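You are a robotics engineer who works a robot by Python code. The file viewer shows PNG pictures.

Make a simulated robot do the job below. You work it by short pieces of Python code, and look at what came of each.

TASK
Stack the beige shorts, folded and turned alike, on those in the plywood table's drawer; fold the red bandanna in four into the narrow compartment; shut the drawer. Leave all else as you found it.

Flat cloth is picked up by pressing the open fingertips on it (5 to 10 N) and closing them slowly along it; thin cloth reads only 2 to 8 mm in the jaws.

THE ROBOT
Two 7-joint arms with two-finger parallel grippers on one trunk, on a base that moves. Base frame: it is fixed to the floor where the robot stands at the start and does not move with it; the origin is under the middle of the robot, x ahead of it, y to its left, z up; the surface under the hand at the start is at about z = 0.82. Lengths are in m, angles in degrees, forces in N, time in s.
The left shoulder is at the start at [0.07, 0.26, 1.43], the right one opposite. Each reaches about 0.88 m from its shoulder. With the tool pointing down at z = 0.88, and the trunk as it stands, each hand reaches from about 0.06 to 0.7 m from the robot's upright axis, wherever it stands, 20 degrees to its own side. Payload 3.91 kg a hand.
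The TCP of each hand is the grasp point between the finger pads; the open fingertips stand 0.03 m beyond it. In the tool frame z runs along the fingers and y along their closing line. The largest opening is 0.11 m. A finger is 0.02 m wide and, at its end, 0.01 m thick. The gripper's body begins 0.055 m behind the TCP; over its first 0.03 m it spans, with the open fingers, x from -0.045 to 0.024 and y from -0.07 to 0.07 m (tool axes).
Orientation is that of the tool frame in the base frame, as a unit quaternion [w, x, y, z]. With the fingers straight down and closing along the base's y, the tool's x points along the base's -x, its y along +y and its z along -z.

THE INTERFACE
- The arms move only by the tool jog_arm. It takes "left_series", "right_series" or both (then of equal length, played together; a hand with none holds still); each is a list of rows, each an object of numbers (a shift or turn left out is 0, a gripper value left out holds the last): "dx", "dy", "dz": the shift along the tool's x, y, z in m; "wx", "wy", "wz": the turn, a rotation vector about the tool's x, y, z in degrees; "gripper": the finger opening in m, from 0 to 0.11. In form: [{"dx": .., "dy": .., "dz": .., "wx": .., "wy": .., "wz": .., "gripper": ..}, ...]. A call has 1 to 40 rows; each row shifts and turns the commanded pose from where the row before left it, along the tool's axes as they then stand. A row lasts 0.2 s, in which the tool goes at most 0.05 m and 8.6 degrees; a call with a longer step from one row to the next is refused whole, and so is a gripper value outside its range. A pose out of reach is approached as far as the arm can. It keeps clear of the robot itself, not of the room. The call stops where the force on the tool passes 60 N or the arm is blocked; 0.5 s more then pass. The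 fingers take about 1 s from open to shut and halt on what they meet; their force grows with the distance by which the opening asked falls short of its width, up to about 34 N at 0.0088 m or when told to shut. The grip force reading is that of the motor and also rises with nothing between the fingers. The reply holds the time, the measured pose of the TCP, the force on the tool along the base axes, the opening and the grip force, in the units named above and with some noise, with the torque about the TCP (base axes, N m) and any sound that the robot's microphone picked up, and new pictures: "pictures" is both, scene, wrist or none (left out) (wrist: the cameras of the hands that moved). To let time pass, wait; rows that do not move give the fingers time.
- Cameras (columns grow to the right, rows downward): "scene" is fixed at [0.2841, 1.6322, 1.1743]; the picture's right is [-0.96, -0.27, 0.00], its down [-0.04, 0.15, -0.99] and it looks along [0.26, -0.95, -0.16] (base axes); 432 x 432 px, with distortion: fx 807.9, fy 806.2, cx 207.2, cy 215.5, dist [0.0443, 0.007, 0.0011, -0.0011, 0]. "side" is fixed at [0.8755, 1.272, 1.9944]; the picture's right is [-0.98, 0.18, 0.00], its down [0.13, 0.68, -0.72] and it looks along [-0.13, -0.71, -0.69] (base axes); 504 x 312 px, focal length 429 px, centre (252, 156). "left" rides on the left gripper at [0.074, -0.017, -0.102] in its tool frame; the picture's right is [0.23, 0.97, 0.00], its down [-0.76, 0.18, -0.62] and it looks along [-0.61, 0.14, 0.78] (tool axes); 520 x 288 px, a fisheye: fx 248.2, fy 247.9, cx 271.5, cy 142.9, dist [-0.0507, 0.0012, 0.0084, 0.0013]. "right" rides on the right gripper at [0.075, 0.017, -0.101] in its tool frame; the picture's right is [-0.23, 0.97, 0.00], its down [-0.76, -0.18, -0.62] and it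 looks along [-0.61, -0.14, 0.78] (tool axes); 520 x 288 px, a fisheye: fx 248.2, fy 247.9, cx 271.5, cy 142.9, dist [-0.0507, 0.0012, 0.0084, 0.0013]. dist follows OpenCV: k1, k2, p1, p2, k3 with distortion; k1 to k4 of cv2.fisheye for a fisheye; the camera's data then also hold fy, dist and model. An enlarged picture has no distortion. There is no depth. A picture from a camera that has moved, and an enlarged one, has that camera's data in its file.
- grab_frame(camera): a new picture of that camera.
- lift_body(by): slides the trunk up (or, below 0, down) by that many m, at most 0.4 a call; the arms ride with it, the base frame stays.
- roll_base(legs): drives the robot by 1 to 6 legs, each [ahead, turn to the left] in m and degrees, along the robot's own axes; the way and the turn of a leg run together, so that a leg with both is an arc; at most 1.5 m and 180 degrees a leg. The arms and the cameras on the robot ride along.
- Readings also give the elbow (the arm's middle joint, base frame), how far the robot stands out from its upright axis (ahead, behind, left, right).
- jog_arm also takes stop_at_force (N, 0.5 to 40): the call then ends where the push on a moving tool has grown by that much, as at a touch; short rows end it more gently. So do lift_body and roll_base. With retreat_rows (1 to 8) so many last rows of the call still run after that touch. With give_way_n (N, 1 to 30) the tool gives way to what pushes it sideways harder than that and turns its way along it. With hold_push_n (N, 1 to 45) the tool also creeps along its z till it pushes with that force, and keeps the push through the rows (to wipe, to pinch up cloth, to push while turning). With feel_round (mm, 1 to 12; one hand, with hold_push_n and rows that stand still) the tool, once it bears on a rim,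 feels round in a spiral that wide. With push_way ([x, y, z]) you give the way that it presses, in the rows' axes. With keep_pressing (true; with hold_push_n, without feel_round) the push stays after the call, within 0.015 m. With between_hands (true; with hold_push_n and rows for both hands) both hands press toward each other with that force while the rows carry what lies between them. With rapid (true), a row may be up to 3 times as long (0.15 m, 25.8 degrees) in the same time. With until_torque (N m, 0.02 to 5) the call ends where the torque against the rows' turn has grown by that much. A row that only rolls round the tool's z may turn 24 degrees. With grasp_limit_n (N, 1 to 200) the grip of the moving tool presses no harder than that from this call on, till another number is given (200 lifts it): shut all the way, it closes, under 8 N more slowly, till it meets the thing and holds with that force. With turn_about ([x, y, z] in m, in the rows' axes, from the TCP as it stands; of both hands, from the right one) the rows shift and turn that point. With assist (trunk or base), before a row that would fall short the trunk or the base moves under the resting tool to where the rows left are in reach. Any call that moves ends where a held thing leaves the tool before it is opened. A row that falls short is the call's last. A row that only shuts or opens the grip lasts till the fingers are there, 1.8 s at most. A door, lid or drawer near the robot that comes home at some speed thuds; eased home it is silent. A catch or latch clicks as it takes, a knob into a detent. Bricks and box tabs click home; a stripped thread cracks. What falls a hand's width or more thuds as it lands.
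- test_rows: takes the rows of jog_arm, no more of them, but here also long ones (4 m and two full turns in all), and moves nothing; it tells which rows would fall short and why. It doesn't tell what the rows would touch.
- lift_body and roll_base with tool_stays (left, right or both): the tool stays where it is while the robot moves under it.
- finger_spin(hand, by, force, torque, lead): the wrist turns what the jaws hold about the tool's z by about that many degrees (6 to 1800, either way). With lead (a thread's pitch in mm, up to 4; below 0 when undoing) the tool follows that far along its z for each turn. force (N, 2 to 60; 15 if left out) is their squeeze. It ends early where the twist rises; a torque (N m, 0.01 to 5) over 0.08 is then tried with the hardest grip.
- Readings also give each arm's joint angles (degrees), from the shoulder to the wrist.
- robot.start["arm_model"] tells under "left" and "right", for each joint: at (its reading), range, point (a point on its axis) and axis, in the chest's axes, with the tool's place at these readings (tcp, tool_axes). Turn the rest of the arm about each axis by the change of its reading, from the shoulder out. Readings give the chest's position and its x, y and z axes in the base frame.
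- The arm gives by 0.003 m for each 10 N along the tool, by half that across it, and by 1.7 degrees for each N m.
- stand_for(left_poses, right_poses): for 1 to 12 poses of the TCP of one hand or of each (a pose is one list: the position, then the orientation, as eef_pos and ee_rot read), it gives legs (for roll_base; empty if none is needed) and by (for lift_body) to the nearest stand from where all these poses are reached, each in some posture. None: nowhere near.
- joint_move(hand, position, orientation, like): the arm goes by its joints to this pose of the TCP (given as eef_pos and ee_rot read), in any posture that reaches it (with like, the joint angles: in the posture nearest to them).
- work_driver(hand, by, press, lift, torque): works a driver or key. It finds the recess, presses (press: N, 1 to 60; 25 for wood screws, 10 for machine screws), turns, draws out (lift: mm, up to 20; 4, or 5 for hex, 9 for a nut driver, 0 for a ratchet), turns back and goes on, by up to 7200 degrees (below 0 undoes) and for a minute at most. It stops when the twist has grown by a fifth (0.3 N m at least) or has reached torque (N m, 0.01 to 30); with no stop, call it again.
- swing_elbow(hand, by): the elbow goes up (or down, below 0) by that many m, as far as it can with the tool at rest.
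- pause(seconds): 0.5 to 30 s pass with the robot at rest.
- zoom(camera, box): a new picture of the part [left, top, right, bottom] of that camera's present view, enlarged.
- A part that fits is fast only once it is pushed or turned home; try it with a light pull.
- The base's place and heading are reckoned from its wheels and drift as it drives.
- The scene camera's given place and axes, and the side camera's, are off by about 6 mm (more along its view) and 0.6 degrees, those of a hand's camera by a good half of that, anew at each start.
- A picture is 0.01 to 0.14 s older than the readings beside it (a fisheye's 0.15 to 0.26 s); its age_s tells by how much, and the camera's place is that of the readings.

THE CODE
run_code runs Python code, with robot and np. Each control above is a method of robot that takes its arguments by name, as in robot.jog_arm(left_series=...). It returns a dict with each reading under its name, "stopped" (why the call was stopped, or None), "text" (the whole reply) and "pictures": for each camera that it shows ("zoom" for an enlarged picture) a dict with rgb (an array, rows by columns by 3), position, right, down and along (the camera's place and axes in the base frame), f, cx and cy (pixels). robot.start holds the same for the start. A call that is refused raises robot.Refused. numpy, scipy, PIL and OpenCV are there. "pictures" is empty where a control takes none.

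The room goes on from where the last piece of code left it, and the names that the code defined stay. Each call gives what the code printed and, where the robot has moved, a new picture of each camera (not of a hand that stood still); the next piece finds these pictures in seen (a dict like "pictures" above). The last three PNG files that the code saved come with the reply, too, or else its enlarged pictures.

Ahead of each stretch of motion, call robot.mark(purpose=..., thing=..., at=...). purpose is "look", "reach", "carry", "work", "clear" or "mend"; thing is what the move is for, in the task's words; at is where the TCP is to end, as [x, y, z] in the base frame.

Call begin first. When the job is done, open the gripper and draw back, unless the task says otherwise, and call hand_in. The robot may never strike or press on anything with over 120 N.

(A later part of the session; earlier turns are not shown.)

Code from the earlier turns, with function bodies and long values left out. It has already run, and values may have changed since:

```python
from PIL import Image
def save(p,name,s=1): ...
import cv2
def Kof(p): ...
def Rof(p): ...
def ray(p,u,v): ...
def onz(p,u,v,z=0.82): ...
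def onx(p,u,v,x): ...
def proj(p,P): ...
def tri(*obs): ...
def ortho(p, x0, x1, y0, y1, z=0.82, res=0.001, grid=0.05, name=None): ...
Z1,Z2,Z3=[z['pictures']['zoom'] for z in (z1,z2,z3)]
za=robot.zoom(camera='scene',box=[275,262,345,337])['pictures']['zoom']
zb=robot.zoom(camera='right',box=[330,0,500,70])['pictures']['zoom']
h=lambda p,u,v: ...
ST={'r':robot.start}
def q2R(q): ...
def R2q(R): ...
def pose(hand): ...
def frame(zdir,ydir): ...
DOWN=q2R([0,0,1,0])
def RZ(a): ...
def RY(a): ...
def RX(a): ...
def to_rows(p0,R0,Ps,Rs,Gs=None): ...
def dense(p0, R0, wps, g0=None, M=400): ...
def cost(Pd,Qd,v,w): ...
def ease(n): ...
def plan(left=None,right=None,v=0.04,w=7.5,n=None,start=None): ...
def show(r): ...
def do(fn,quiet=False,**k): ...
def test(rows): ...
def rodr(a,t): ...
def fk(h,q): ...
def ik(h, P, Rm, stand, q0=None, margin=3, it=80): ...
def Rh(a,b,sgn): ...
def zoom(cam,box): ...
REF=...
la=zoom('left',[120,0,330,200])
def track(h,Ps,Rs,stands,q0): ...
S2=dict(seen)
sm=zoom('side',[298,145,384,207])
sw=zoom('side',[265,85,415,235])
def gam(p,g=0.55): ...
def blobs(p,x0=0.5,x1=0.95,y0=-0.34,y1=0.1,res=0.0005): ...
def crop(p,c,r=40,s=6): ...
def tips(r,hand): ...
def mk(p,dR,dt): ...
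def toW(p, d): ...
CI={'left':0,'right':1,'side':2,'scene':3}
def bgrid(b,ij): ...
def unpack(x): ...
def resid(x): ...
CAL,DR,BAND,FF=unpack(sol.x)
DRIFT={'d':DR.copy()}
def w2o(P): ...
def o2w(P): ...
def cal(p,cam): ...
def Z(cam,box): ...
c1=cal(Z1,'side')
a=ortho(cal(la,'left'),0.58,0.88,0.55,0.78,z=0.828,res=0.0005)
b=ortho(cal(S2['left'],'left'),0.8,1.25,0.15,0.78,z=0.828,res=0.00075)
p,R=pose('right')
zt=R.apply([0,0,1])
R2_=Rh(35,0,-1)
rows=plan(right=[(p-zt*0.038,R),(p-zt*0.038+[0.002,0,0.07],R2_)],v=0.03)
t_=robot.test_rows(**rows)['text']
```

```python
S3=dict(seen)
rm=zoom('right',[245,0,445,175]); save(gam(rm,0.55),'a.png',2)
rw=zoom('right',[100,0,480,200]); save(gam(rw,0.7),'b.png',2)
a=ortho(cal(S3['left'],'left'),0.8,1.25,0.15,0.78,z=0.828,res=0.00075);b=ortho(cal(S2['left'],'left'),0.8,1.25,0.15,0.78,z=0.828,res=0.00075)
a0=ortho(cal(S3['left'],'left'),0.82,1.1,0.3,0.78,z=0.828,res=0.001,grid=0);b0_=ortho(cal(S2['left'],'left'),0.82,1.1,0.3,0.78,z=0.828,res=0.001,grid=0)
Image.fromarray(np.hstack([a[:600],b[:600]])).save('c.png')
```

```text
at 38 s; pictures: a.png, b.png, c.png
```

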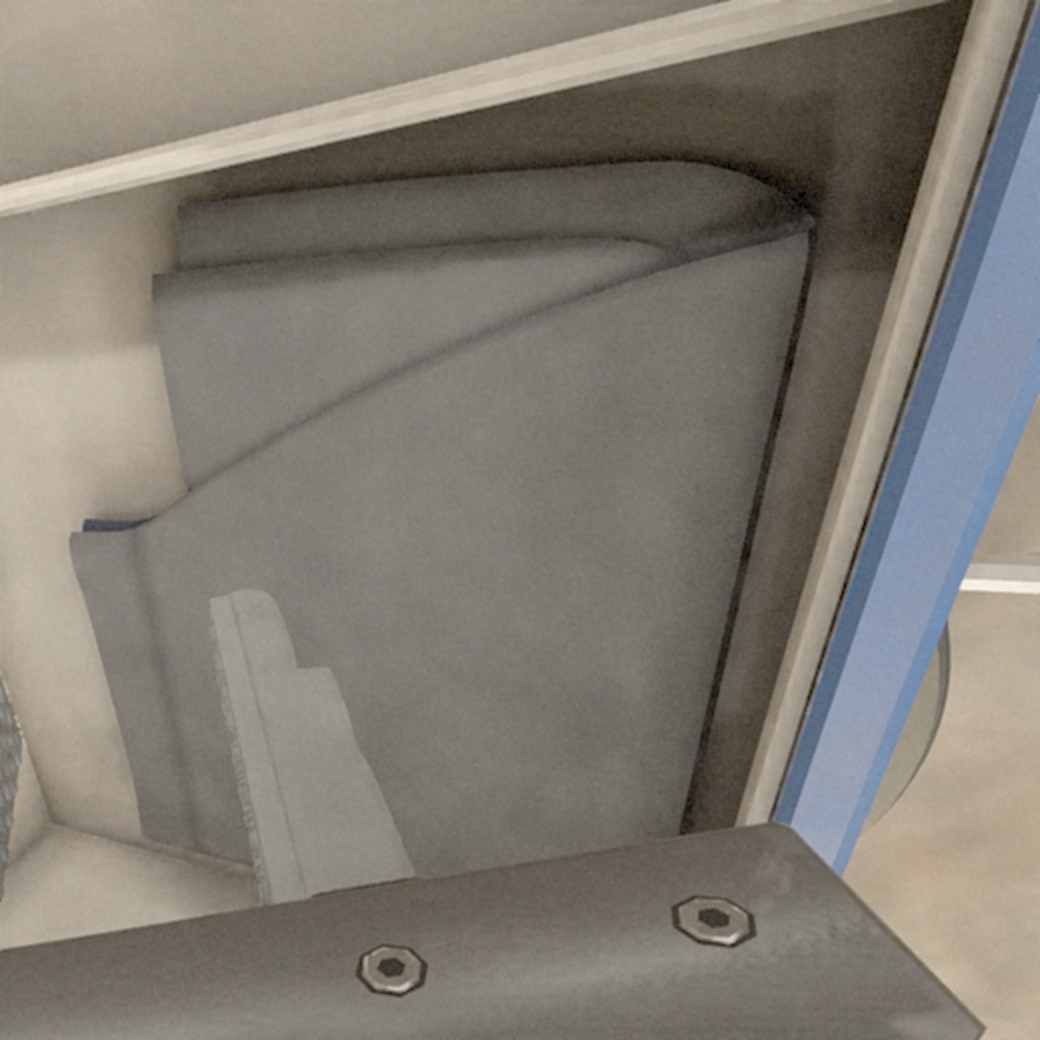

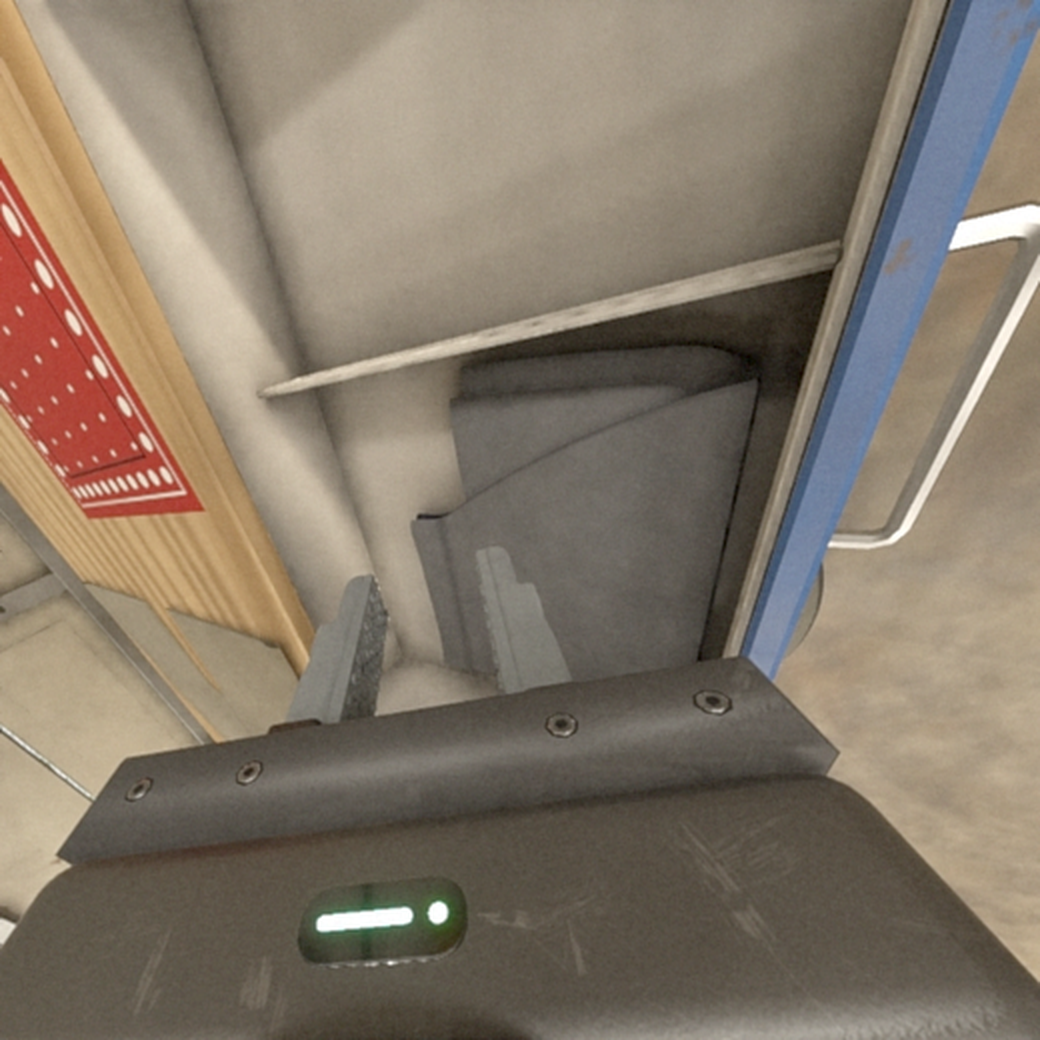

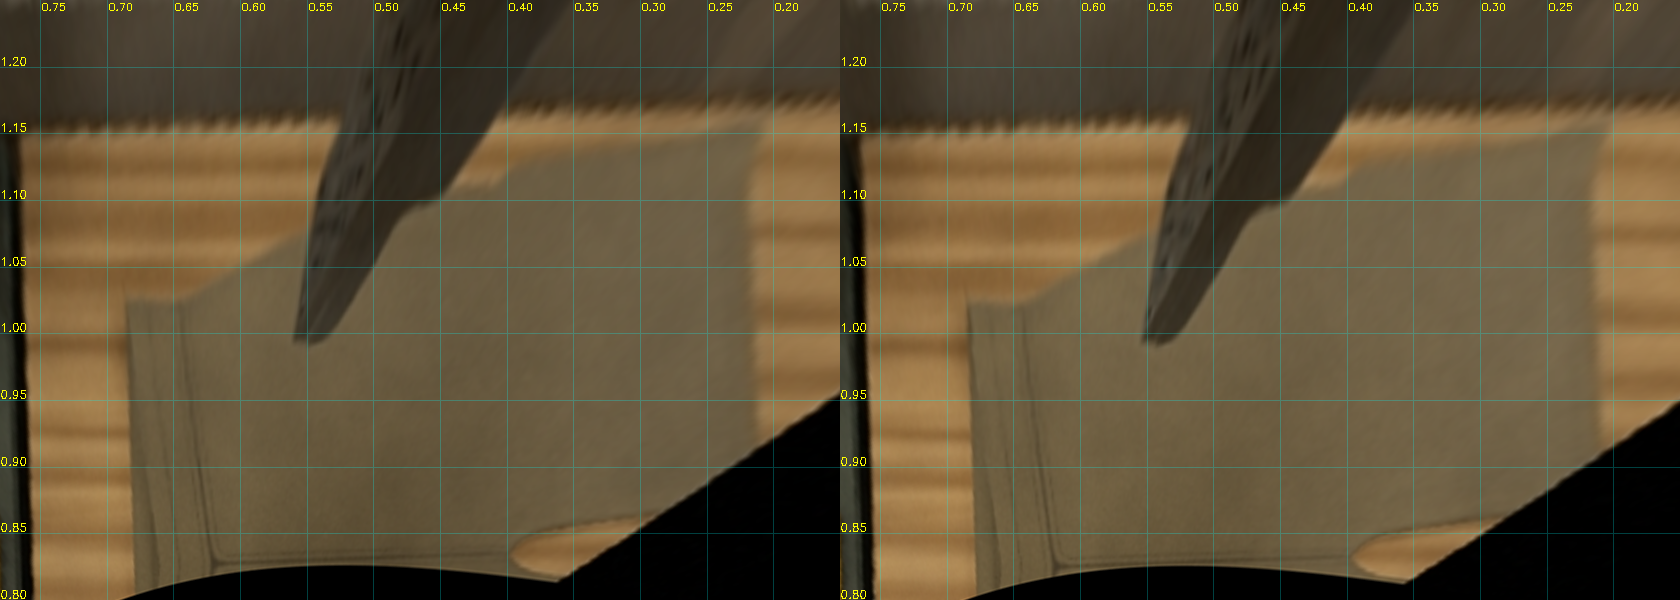

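```python
DRIFT['d']=DRIFT['d']+np.array([-0.0015,-0.0015,0])
crm,crw,csm,csw=cal(rm,'right'),cal(rw,'right'),cal(sm,'side'),cal(sw,'side')
MW={}
for n,a,b in (('waist outer',(crm,72,535),(csm,161,390)),('fold outer',(crm,808,230),(csm,803,94)),('hem up',(crm,153,276),(csm,258,165)),('hem low',(crm,179,207),(csm,273,131)),('divider top front',(crw,840,252),(csw,712,277))):
    X,e=tri((a[0],a[1]/2,a[2]/2),(b[0],b[1]/2.5,b[2]/2.5)); MW[n]=o2w(X); print(n,X,e,'world',MW[n])
print('back left floor',onz(crm,25,411,0.662),'divider back top',onz(crw,130,197,0.74),'back wall floor',onz(crw,100,15,0.662),'waist left',onz(crm,71,418,0.69),'fold left',onz(crm,341,415,0.688))
RpR=RZ(90+2)*DOWN; RpL=RZ(-90+2)*DOWN
PR=np.array([0.543,0.226,0.85]); PL=np.array([0.646,0.650,0.85])
pr,Rr=pose('right'); pl,Rl=pose('left')
rows=plan(right=[([0.40,0.13,0.935],RY(-15)*RpR),(PR+[-0.01,-0.005,0.06],RpR,0.05),(PR+[0,0,0.035],RpR,0.05)],left=[(PL+[0.01,0,0.075],RpL,0.05),(PL+[0,0,0.04],RpL,0.05)])
print(len(rows['right_series'])); test(rows)
stB=(0.2931,0.4789,1.9)
for hd,P,R_ in (('left',PL,RpL),('right',PR,RpR)):
    q,e,an,J=ik(hd,P,R_,stB+(1.3585,),[10,0,0,110,0,-100,90 if hd=='left' else -90]); print(hd,q.round(0),e,J[3])
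```

```text
waist outer [0.4283 0.1016 0.6849] [0.0009, 0.0009] world [0.4259 0.0922 0.6849]
fold outer [0.1679 0.0038 0.6878] [0.0013, 0.0013] world [ 0.1651 -0.0044  0.6878]
hem up [ 0.3653 -0.0002  0.6822] [0.001, 0.001] world [ 0.3625 -0.0093  0.6822]
hem low [ 0.3537 -0.0196  0.6784] [0.0008, 0.0008] world [ 0.3508 -0.0286  0.6784]
divider top front [ 0.1519 -0.0432  0.7285] [0.0001, 0.0001] world [ 0.1489 -0.0513  0.7285]
back left floor [0.5267 0.3302 0.662 ] divider back top [ 0.5193 -0.0291  0.74  ] back wall floor [ 0.5428 -0.2307  0.662 ] waist left [0.4209 0.2856 0.69  ] fold left [0.1579 0.1967 0.688 ]
15
left hand would fall short: row 5, 6, 7, 8, 9, 10, 11, 12, 13 (row 5: the arm would meet the robot's body; short by 0.009 m and 7.0 degrees; another posture of the arm reaches the last pose; with assist the robot looks for a place from which the rows are in reach)
right hand would fall short: row 6, 7, 8, 9, 10, 11, 12, 13 (row 6: joint 4 at its end (1 is at the shoulder); short by 0.012 m and 1.0 degrees; another posture of the arm reaches the last pose; with assist the robot looks for a place from which the rows are in reach)
left [  -4.  -16.    8.  110.  -50. -110.  -51.] 1.7105568692179526e-05 [0.3607 0.6408 0.9925]
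right [ -26.   -0.    0.  128.    0. -102.  -90.] 1.724935974076467e-06 [0.234  0.2172 1.0047]
at 38 s; pictures: scene, side
```

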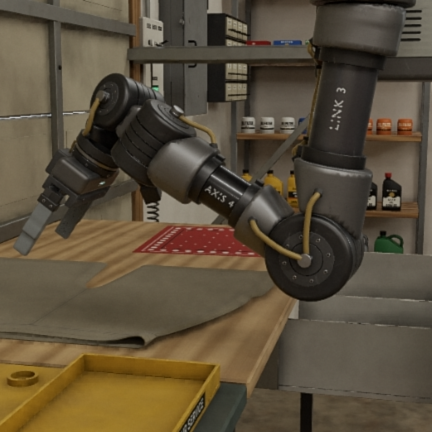

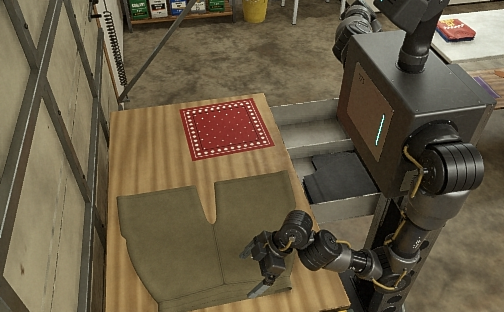

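```python
def T(rows,tag=''):
    t=robot.test_rows(**rows)['text'].replace('; with assist the robot looks for a place from which the rows are in reach',''); print(tag,len(list(rows.values())[0]),t); return 'every row' in t
dz=np.array([0,0,-0.07])
T(plan(right=[(np.array([0.43,0.07,0.94])+dz,RY(-15)*RpR),(PR+[-0.0,-0.03,0.06]+dz,RpR,0.05),(PR+[0,0,0.035]+dz,RpR,0.05),(PR+dz,RpR)]),'R')
T(plan(right=[(np.array([0.40,0.13,0.935])+dz,RY(-15)*RpR),(PR+[-0.01,-0.005,0.06]+dz,RpR,0.05),(PR+[0,0,0.035]+dz,RpR,0.05),(PR+dz,RpR)]),'R2')
for nm,RR in (('L-90',RpL),('L+90',RpR)):
    T(plan(left=[(PL+[0.01,0,0.06]+dz,RR,0.05),(PL+[0,0,0.035]+dz,RR,0.05),(PL+dz,RR)]),nm)
    T(plan(left=[(PL+[0.05,0.02,0.09]+dz,RY(-15)*RR,0.05),(PL+[0,0,0.035]+dz,RR,0.05),(PL+dz,RR)]),nm+'b')
```

```text
R 14 every row is in reach
R2 13 every row is in reach
L-90 16 every row is in reach
L-90b 17 every row is in reach
L+90 16 every row is in reach
L+90b 17 every row is in reach
at 38 s; pictures: scene, side
```

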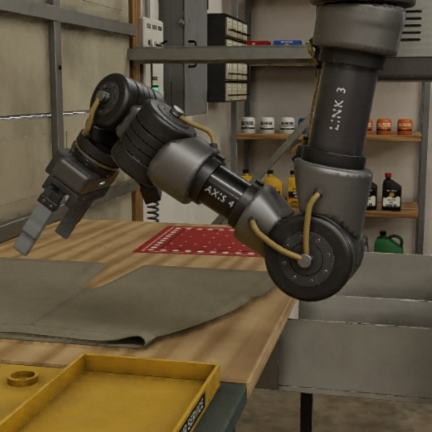

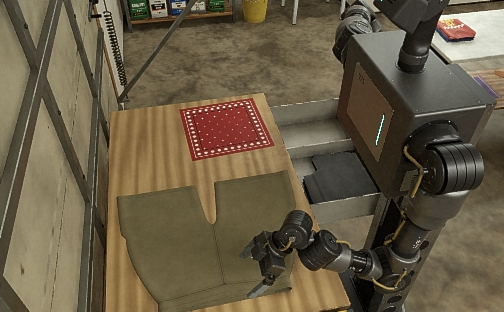

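```python
robot.mark(purpose='reach',thing='beige shorts',at=list(PR))
r=do('lift_body',by=0.07,quiet=True)
rows=plan(right=[(np.array([0.40,0.13,0.95]),RY(-15)*RpR),(PR+[-0.008,-0.005,0.055],RpR,0.05),(PR+[0,0,0.03],RpR,0.05)],left=[(PL+[0.01,0,0.065],RpL,0.05),(PL+[0,0,0.035],RpL,0.05)])
if T(rows):
    r=do('jog_arm',**rows)
    ra2=Z('right',[170,10,370,190]); la2=Z('left',[170,10,370,190])
    def overlay(p,P,name=None,s=2,g=0.8):
        im=np.array(Image.fromarray(gam(p,g)['rgb']).resize((p['rgb'].shape[1]*s,p['rgb'].shape[0]*s),Image.LANCZOS))
        for u,v in proj(p,P): cv2.circle(im,(int((u+.5)*s),int((v+.5)*s)),4,(255,0,0),-1)
        if name: Image.fromarray(im).save(name)
        return im
    def foot(hand,z=0.82):
        P=tips(ST['r'],hand); P[:,2]=z; return P
    overlay(ra2,foot('right'),'a.png'); overlay(la2,foot('left'),'b.png')
```

```text
15 left hand would fall short: row 5, 6, 7 (row 5: the arm would meet the robot's body; short by 0.005 m and 3.0 degrees; another posture of the arm reaches the last pose)
at 40 s; pictures: scene, right, left, side
```

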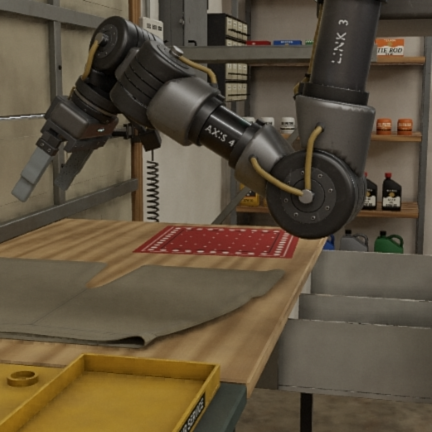

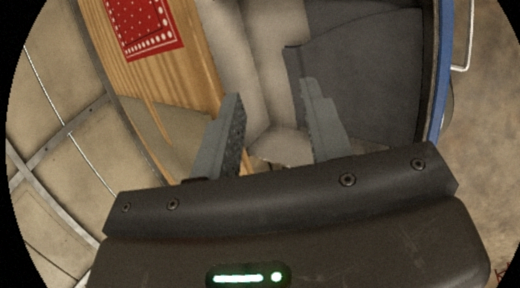

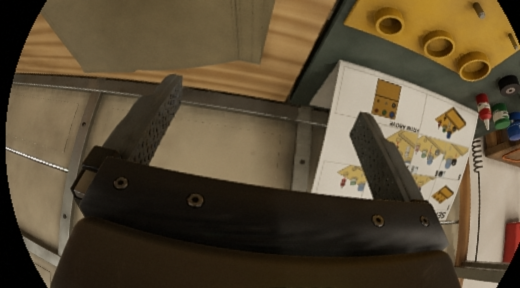

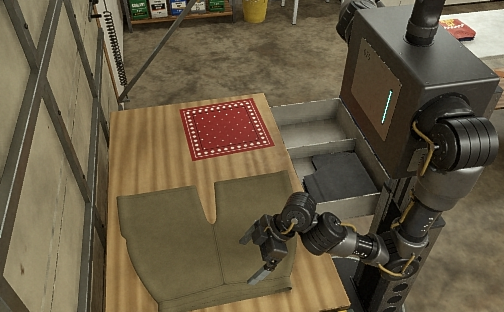

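```python
def overlay(p,P,name=None,s=2,g=0.8):
    im=np.array(Image.fromarray(gam(p,g)['rgb']).resize((p['rgb'].shape[1]*s,p['rgb'].shape[0]*s),Image.LANCZOS))
    for u,v in proj(p,P): cv2.circle(im,(int((u+.5)*s),int((v+.5)*s)),4,(255,0,0),-1)
    if name: Image.fromarray(im).save(name)
    return im
def foot(hand,z=0.82):
    P=tips(ST['r'],hand); P[:,2]=z; return P
wR=[(np.array([0.40,0.13,0.95]),RY(-15)*RpR),(PR+[-0.008,-0.005,0.055],RpR,0.05),(PR+[0,0,0.03],RpR,0.05)]
wL=[(PL+[0.05,0.015,0.10],RY(-18)*RZ(-55)*DOWN,0.07),(PL+[0.008,0.002,0.055],RY(-3)*RpL,0.05),(PL+[0,0,0.035],RpL,0.05)]
rows=plan(right=wR,left=wL)
ok=T(rows)
arcR=[(PR,RpR),([0.60,0.227,0.99],RY(-25)*RpR),([0.72,0.232,1.09],RY(-45)*RpR),([0.84,0.236,1.125],RY(-50)*RpR),([0.97,0.24,1.10],RY(-45)*RpR),([1.05,0.243,1.03],RY(-38)*RpR)]
arcL=[(PL,RpL),([0.68,0.651,0.93],RY(-20)*RpL),([0.75,0.654,0.985],RY(-33)*RpL),([0.83,0.657,1.005],RY(-38)*RpL),([0.90,0.66,0.995],RY(-30)*RpL),([0.94,0.661,0.96],RY(-20)*RpL)]
for hd,w_ in (('right',wR+arcR),('left',wL+arcL)):
    T(plan(**{hd:w_},v=0.049,w=8.5),hd)
if ok:
    r=do('jog_arm',**rows)
    ra2=Z('right',[170,10,370,190]); la2=Z('left',[170,10,370,190])
    overlay(ra2,foot('right'),'a.png'); overlay(la2,foot('left'),'b.png')
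```

```text
15 every row is in reach
right 25 right hand would fall short: row 13, 14 (row 13: joint 3, 5 at its end (1 is at the shoulder); short by 0.012 m and 2.0 degrees; another posture of the arm reaches the last pose)
left 23 every row is in reach
t 44.2 stopped None | base [0.293, 0.4789, 1.8] chest z 1.4284
  left [0.6464, 0.6507, 0.8849] [-0.001, 0.694, 0.72, 0.0] F [0.1, 0.3, -0.1] gap 0.0518 gf 0.1 elb [0.355, 0.688, 1.053] q [-4.8, -8.3, -0.1, 103.9, -43.1, -102.4, -48.0]
  right [0.5437, 0.2261, 0.8801] [-0.002, 0.721, -0.693, 0.001] F [-0.2, -0.2, 0.3] gap 0.0496 gf 0.1 elb [0.612, 0.002, 1.235] q [52.9, 41.2, -116.0, 119.8, -54.3, -48.3, 68.9]
  > left joints allow a turn about the tool's z of: [10.0, -280.0]
  > right joints allow a turn about the tool's z of: [100.0, -250.0]
at 44 s; pictures: scene, right, left, side, a.png, b.png
```

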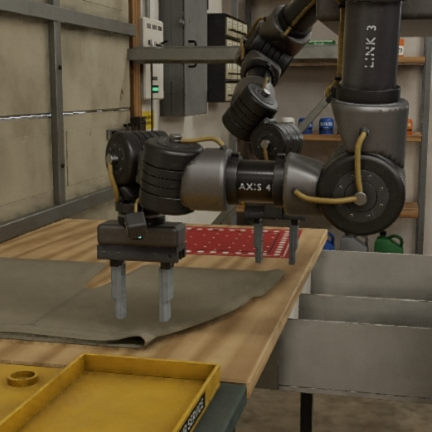

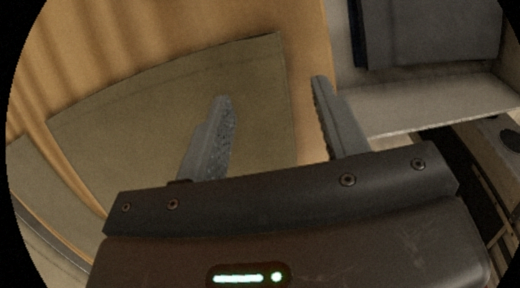

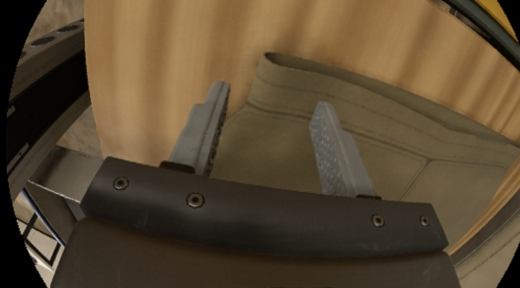

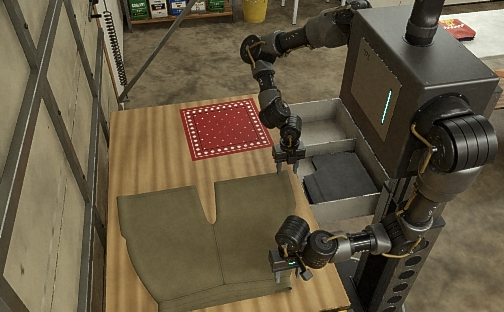

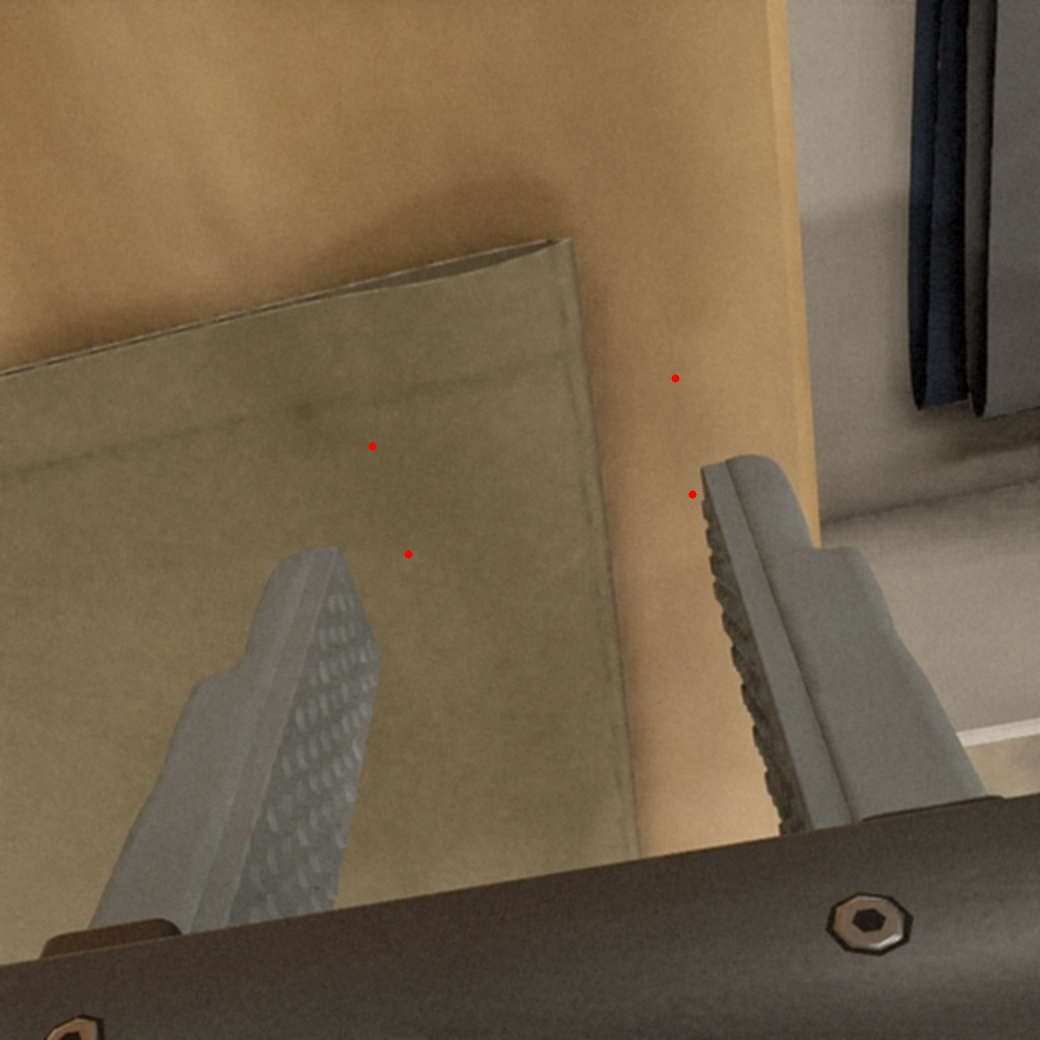

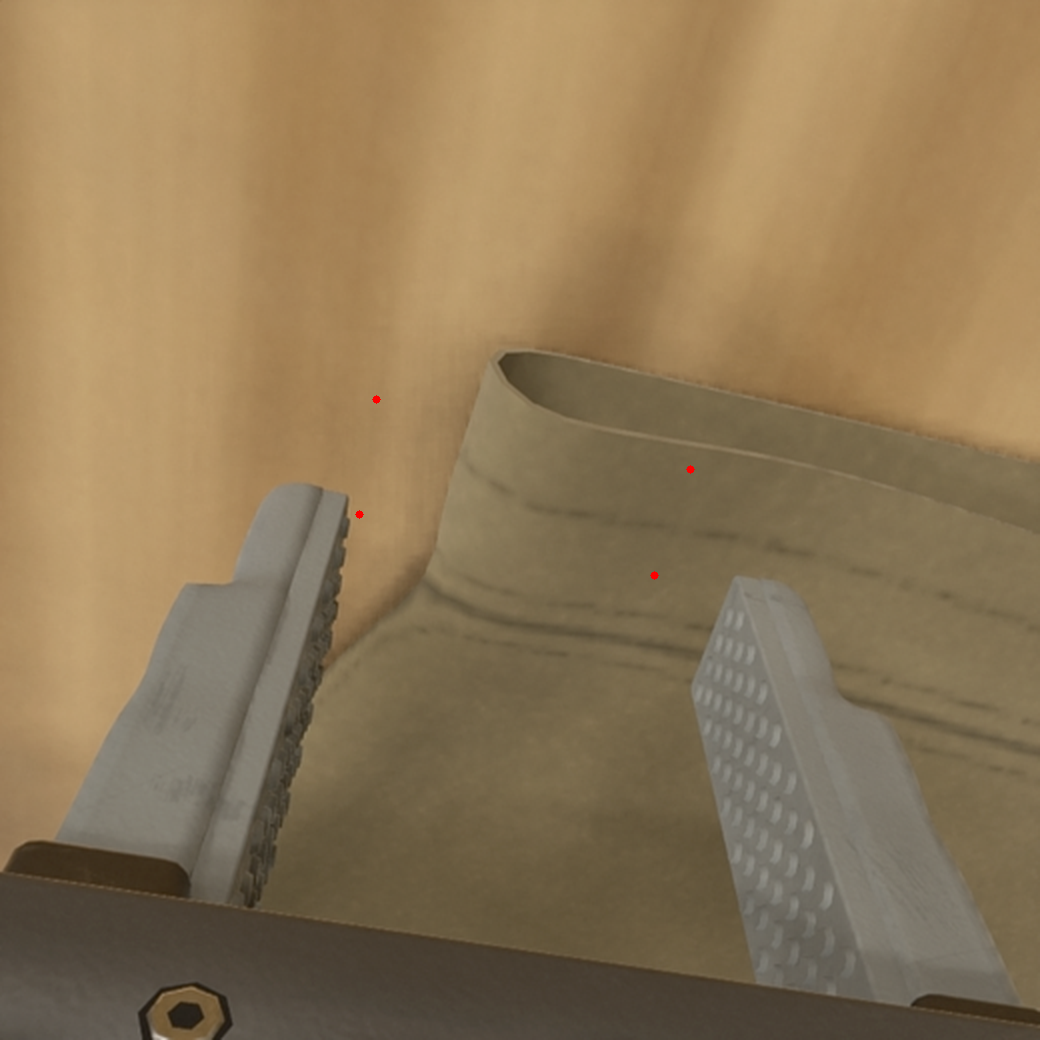

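```python
S4=dict(seen)
c=cal(S4['right'],'right'); 
for nm,uv in (('navy waist left',(917,409)),('grey waist left',(980,416))):
    print(nm,onz(ra2,uv[0]/2,uv[1]/2,0.675),onz(ra2,uv[0]/2,uv[1]/2,0.685))
print('left wall floor',onz(ra2,412,261,0.662),onz(ra2,518,241,0.662),'left wall top',onz(ra2,500,368,0.785))
print('hem corner',onz(ra2,286,120,0.826),'edge',onz(ra2,304,250,0.826),'table edge',onz(ra2,392,140,0.82))
print('waist loop',onz(la2,246,180,0.828),onz(la2,214,288,0.826))
for tl in ((0,10,25,35,35,30),(10,25,35,40,38,32),(15,30,45,50,45,35),(0,0,15,30,35,35)):
    arcR=[(PR,RpR)]+[(P,RY(-t)*RpR) for P,t in zip(([0.60,0.227,0.99],[0.72,0.232,1.09],[0.84,0.236,1.125],[0.97,0.24,1.10],[1.02,0.243,1.06],[1.04,0.243,1.04]),tl)]
    T(plan(right=arcR),str(tl))
```

```text
navy waist left [0.4396 0.2906 0.675 ] [0.4425 0.2863 0.685 ]
grey waist left [0.421  0.2963 0.675 ] [0.4246 0.2918 0.685 ]
left wall floor [0.4647 0.3297 0.662 ] [0.397  0.3281 0.662 ] left wall top [0.4492 0.3277 0.785 ]
hem corner [0.5319 0.1914 0.826 ] edge [0.5324 0.2308 0.826 ] table edge [0.5021 0.204  0.82  ]
waist loop [0.636  0.6727 0.828 ] [0.6342 0.6345 0.826 ]
(0, 10, 25, 35, 35, 30) 19 every row is in reach
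(10, 25, 35, 40, 38, 32) 19 every row is in reach
(15, 30, 45, 50, 45, 35) 20 every row is in reach
(0, 0, 15, 30, 35, 35) 19 every row is in reach
at 44 s; pictures: scene, side
```

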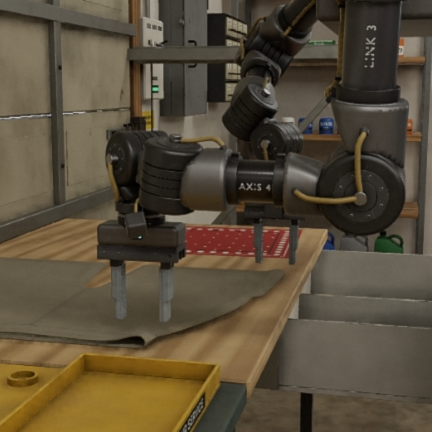

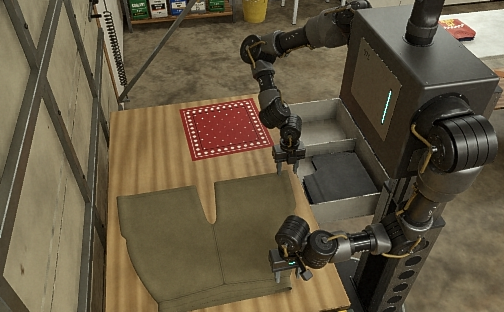

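```python
def close_rows(hand,g0,shift=np.zeros(3),settle=4,step=0.005):
    R=pose(hand)[1]; gs=list(np.arange(g0-step,0.0119,-step))+[0.006,0.0]
    d=R.inv().apply(np.array(shift,float))/len(gs)
    return [{'dz':0.0}]*settle+[{'dx':float(d[0]),'dy':float(d[1]),'gripper':round(float(g),4)} for g in gs]+[{'gripper':0.0},{'dz':0.0}]
robot.mark(purpose='reach',thing='beige shorts',at=[0.547,0.226,0.853])
r=do('jog_arm',quiet=True,**plan(right=[([0.546,0.226,0.859],RpR)],left=[([0.649,0.651,0.860],RpL)],v=0.015))
r=do('jog_arm',hold_push_n=7,left_series=close_rows('left',0.05,[0.008,0,0]),right_series=close_rows('right',0.05,[0.008,0,0]))
ra2=Z('right',[190,20,350,180]); la2=Z('left',[190,20,350,180]); s_=Z('scene',[90,240,320,360])
save(gam(ra2,.8),'a.png',1.5); save(gam(la2,.8),'b.png',1.5); save(s_,'c.png',2)
```

```text
t 54.6 stopped None | base [0.293, 0.4789, 1.8] chest z 1.4284
  left [0.6567, 0.6501, 0.853] [0.002, 0.697, 0.718, 0.0] F [0.0, -1.9, 7.1] gap 0.0048 gf 23.5 elb [0.369, 0.718, 1.05] q [-2.5, -3.5, -4.8, 96.2, -42.6, -95.2, -43.2]
  right [0.552, 0.2264, 0.8526] [0.0, 0.719, -0.695, -0.002] F [-1.2, 1.2, 7.0] gap 0.0058 gf 6.2 elb [0.605, 0.005, 1.224] q [50.3, 40.8, -114.8, 113.3, -49.0, -46.0, 61.7]
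  > left joints allow a turn about the tool's z of: [160.0, -300.0]
  > right joints allow a turn about the tool's z of: [120.0, -240.0]
at 55 s; pictures: scene, right, left, side, a.png, b.png, c.png
```

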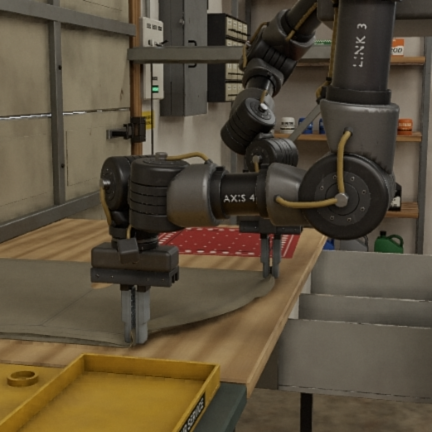

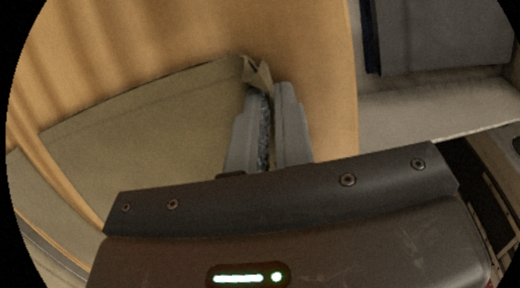

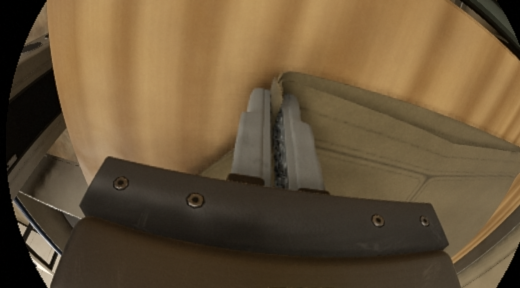

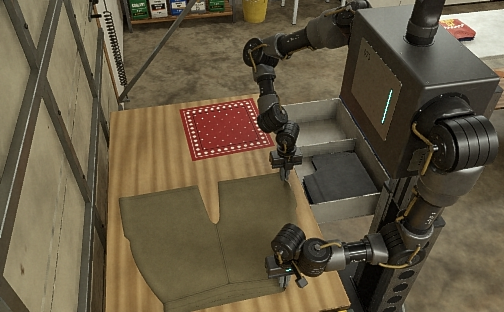

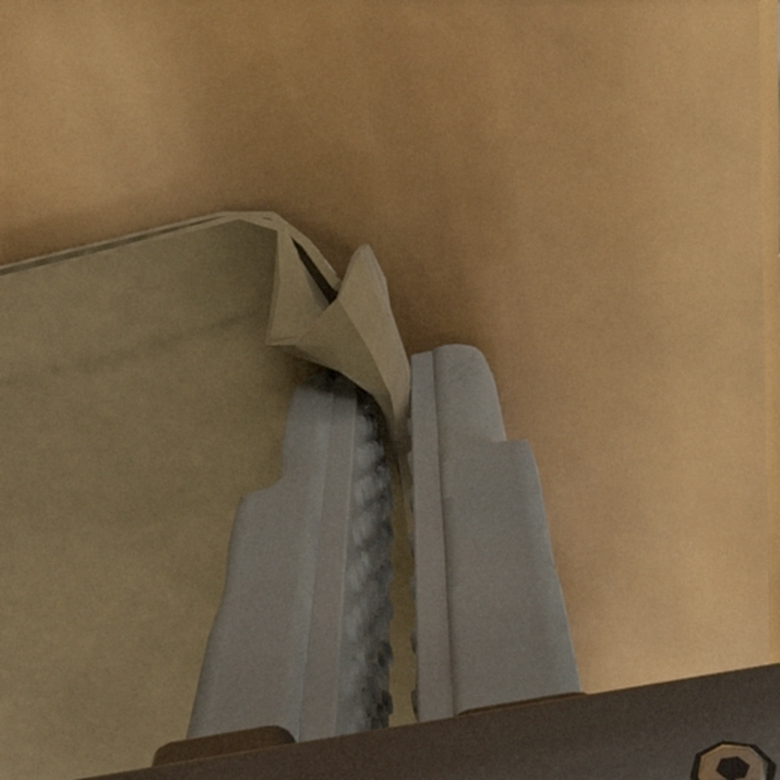

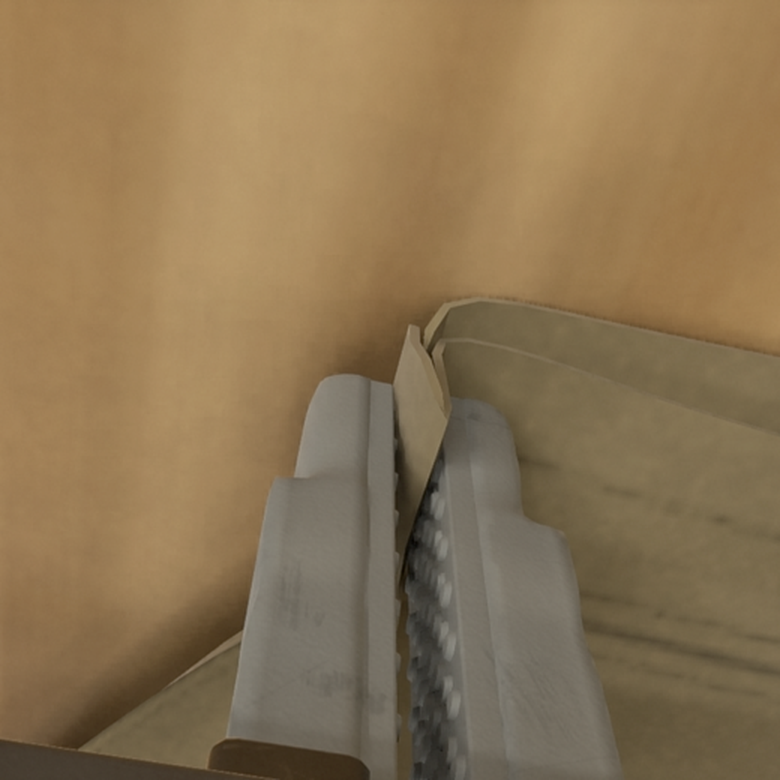

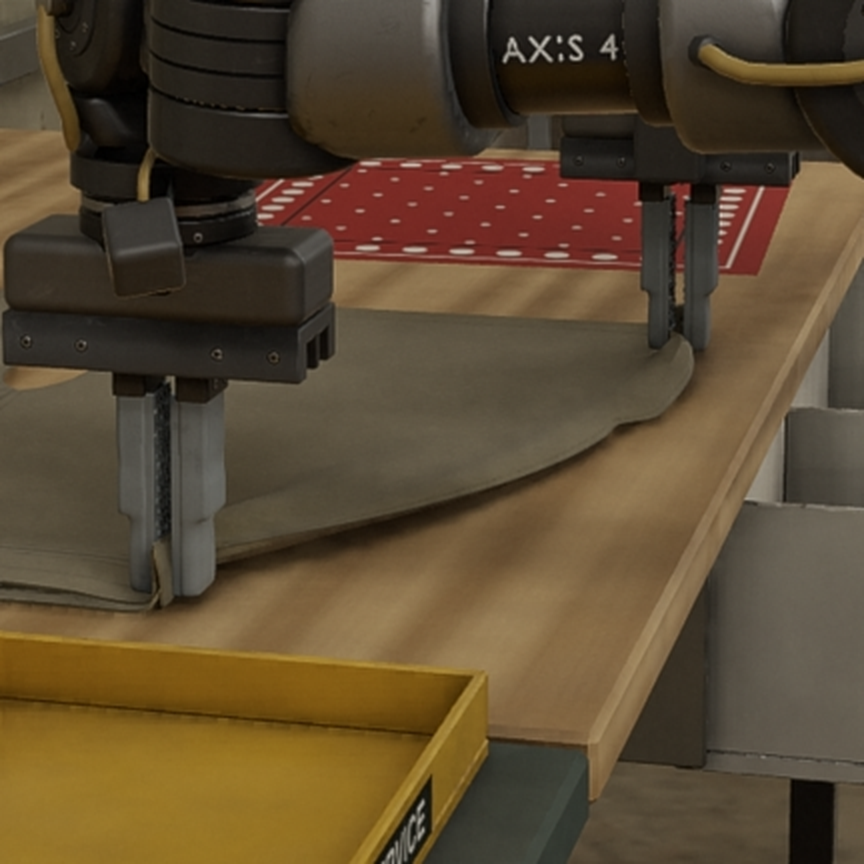

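```python
g=robot.grab_frame(camera='side'); print(g['text'])
s1=Z('side',[100,160,320,312])
ortho(s1,0.45,1.25,0.1,0.78,z=0.826,res=0.0008,name='a.png');
```

```text
taken
at 55 s; pictures: a.png
```

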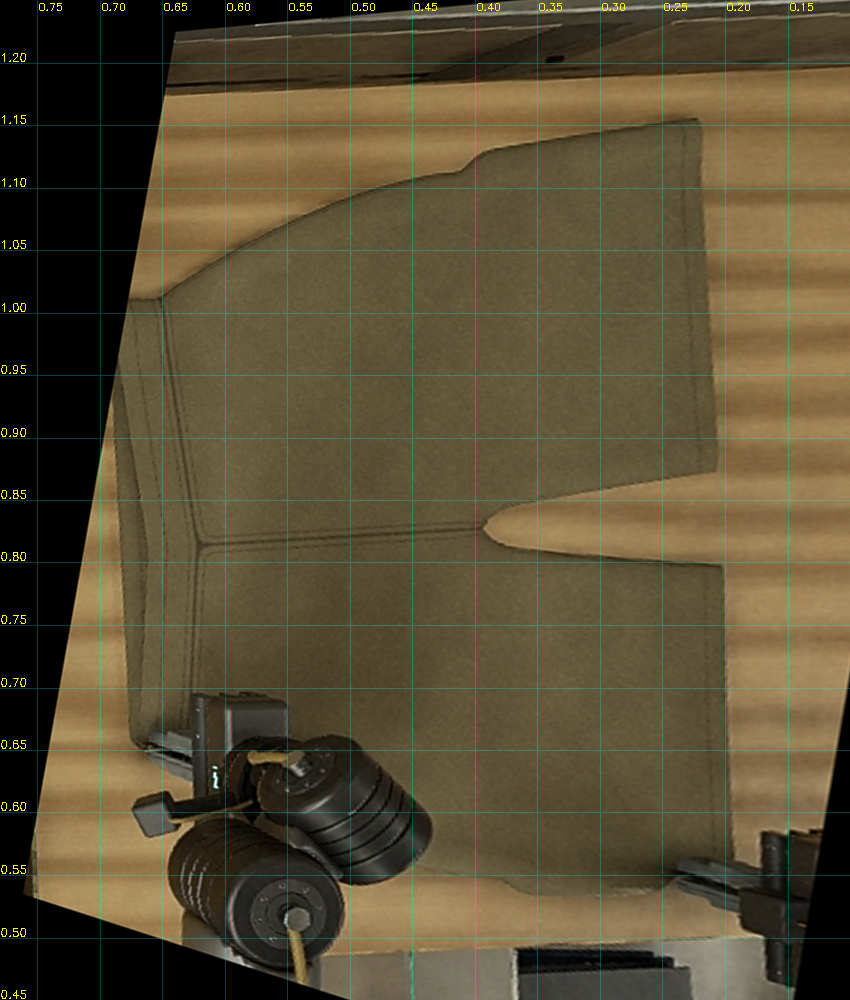

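```python
nn=np.array([0.998,0.0576,0])
def tcp_of(E,R): return np.array(E)-R.apply([0,0,0.03])
def arc(E0,E1,H,th,z0=0.823,z1=0.838):
    E0=np.array([E0[0],E0[1],0]);E1=np.array([E1[0],E1[1],0]); t=np.radians(th); f=(1-np.cos(t))/2
    P=E0+(E1-E0)*f; P[2]=z0+(z1-z0)*th/180+H*np.sin(t); return P
ER0,ER1=(0.552,0.2264),(1.113,0.259); EL0,EL1=(0.6567,0.650),(0.968,0.668)
ths=[15,30,45,60,75,90,105,120,135,150]
tR=[0,0,3,8,13,18,23,28,32,33]; tL=[3,9,15,20,24,26,26,24,22,20]
wR=[];wL=[]
for th,a,b in zip(ths,tR,tL):
    R_=RZ(th/90)*RY(-a)*RpR; P=arc(ER0,ER1,0.255,th); P[0]+=0.012*np.sin(np.radians(2*min(th,90))); wR.append((tcp_of(P,R_),R_))
    R_=RZ(th/90)*RY(-b)*RpL; P=arc(EL0,EL1,0.135,th); P[0]+=0.006*np.sin(np.radians(2*min(th,90))); wL.append((tcp_of(P,R_),R_))
rows=plan(right=wR,left=wL,v=0.028)
for k_ in rows: rows[k_][0]['gripper']=0.0
if T(rows):
    robot.mark(purpose='work',thing='beige shorts',at=list(wR[-1][0]))
    r=do('jog_arm',**rows)
    save(Z('side',[100,150,320,312]),'a.png',2); save(Z('scene',[0,150,260,380]),'b.png',2)
```

```text
27 every row is in reach
t 60.5 stopped None | base [0.293, 0.4789, 1.8] chest z 1.4286
  left [0.9371, 0.6682, 0.9282] [0.123, 0.673, 0.719, 0.122] F [0.1, -1.3, -0.7] gap 0.0048 gf 22.7 elb [0.59, 0.773, 1.134] q [34.5, 5.2, -22.2, 61.7, -32.1, -70.5, -37.0]
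  right [1.0606, 0.2557, 0.9854] [-0.198, 0.699, -0.656, 0.203] F [-0.8, 1.5, 0.0] gap 0.0032 gf 34.1 elb [0.729, 0.161, 1.319] q [74.6, 15.5, -111.4, 43.5, -34.0, -11.1, 30.1]
  > left joints allow a turn about the tool's z of: [240.0, -150.0]
  > right joints allow a turn about the tool's z of: [360.0, -230.0]
at 61 s; pictures: scene, right, left, side, a.png, b.png
```

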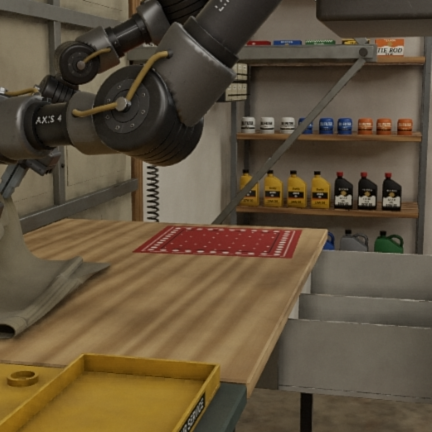

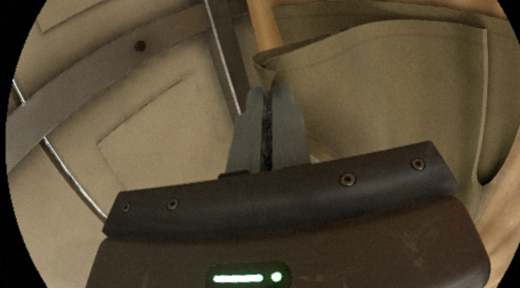

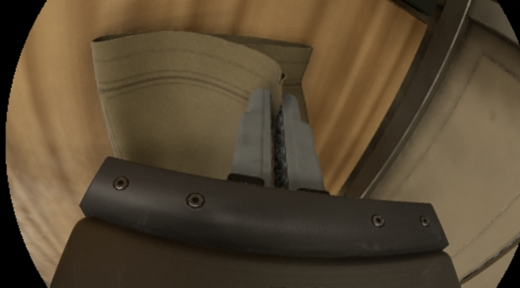

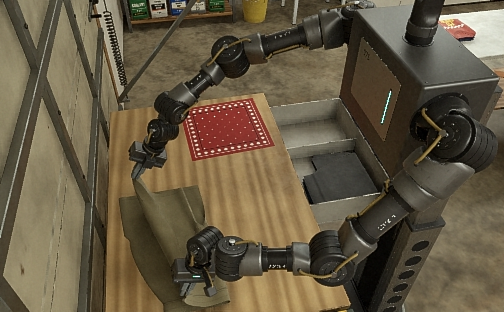

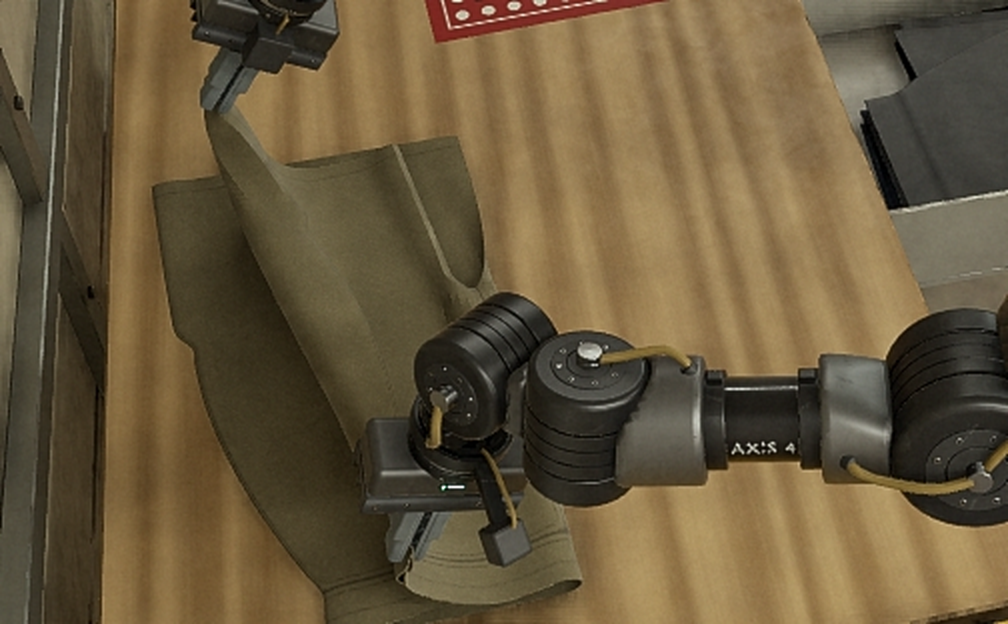

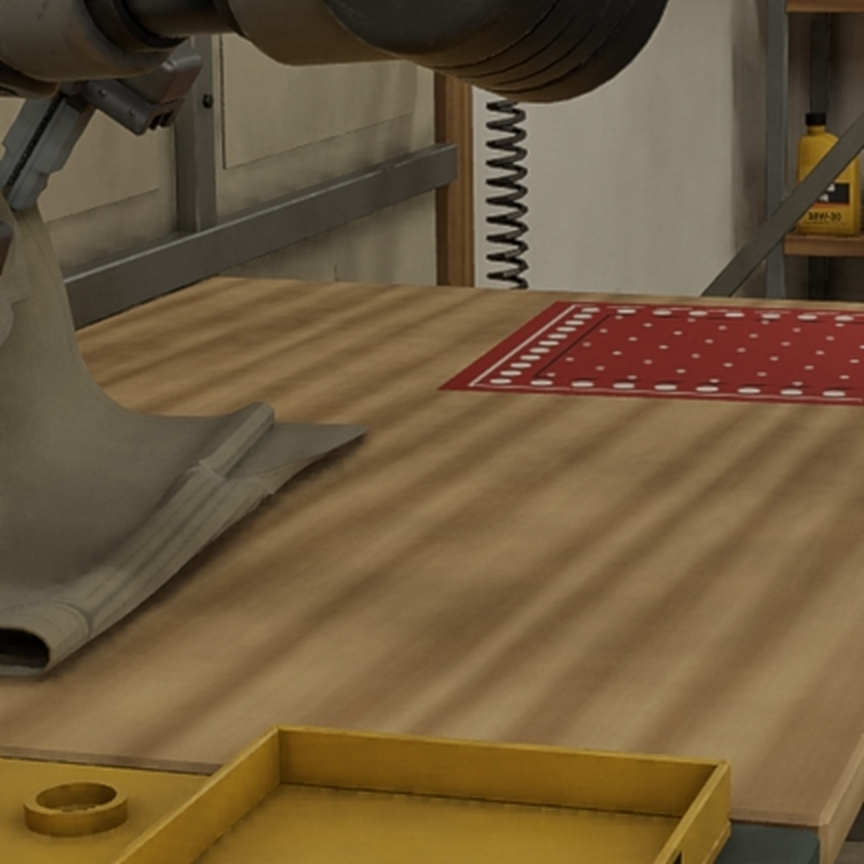

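```python
r1=Z('right',[260,0,520,200]); save(gam(r1,.8),'a.png',2)
s1=Z('side',[100,160,320,312]); ortho(s1,0.7,1.25,0.1,0.78,z=0.83,res=0.0007,name='b.png')
l1=Z('left',[70,0,330,160]); save(gam(l1,.8),'c.png',2)
```

```text
at 61 s; pictures: a.png, b.png, c.png
```

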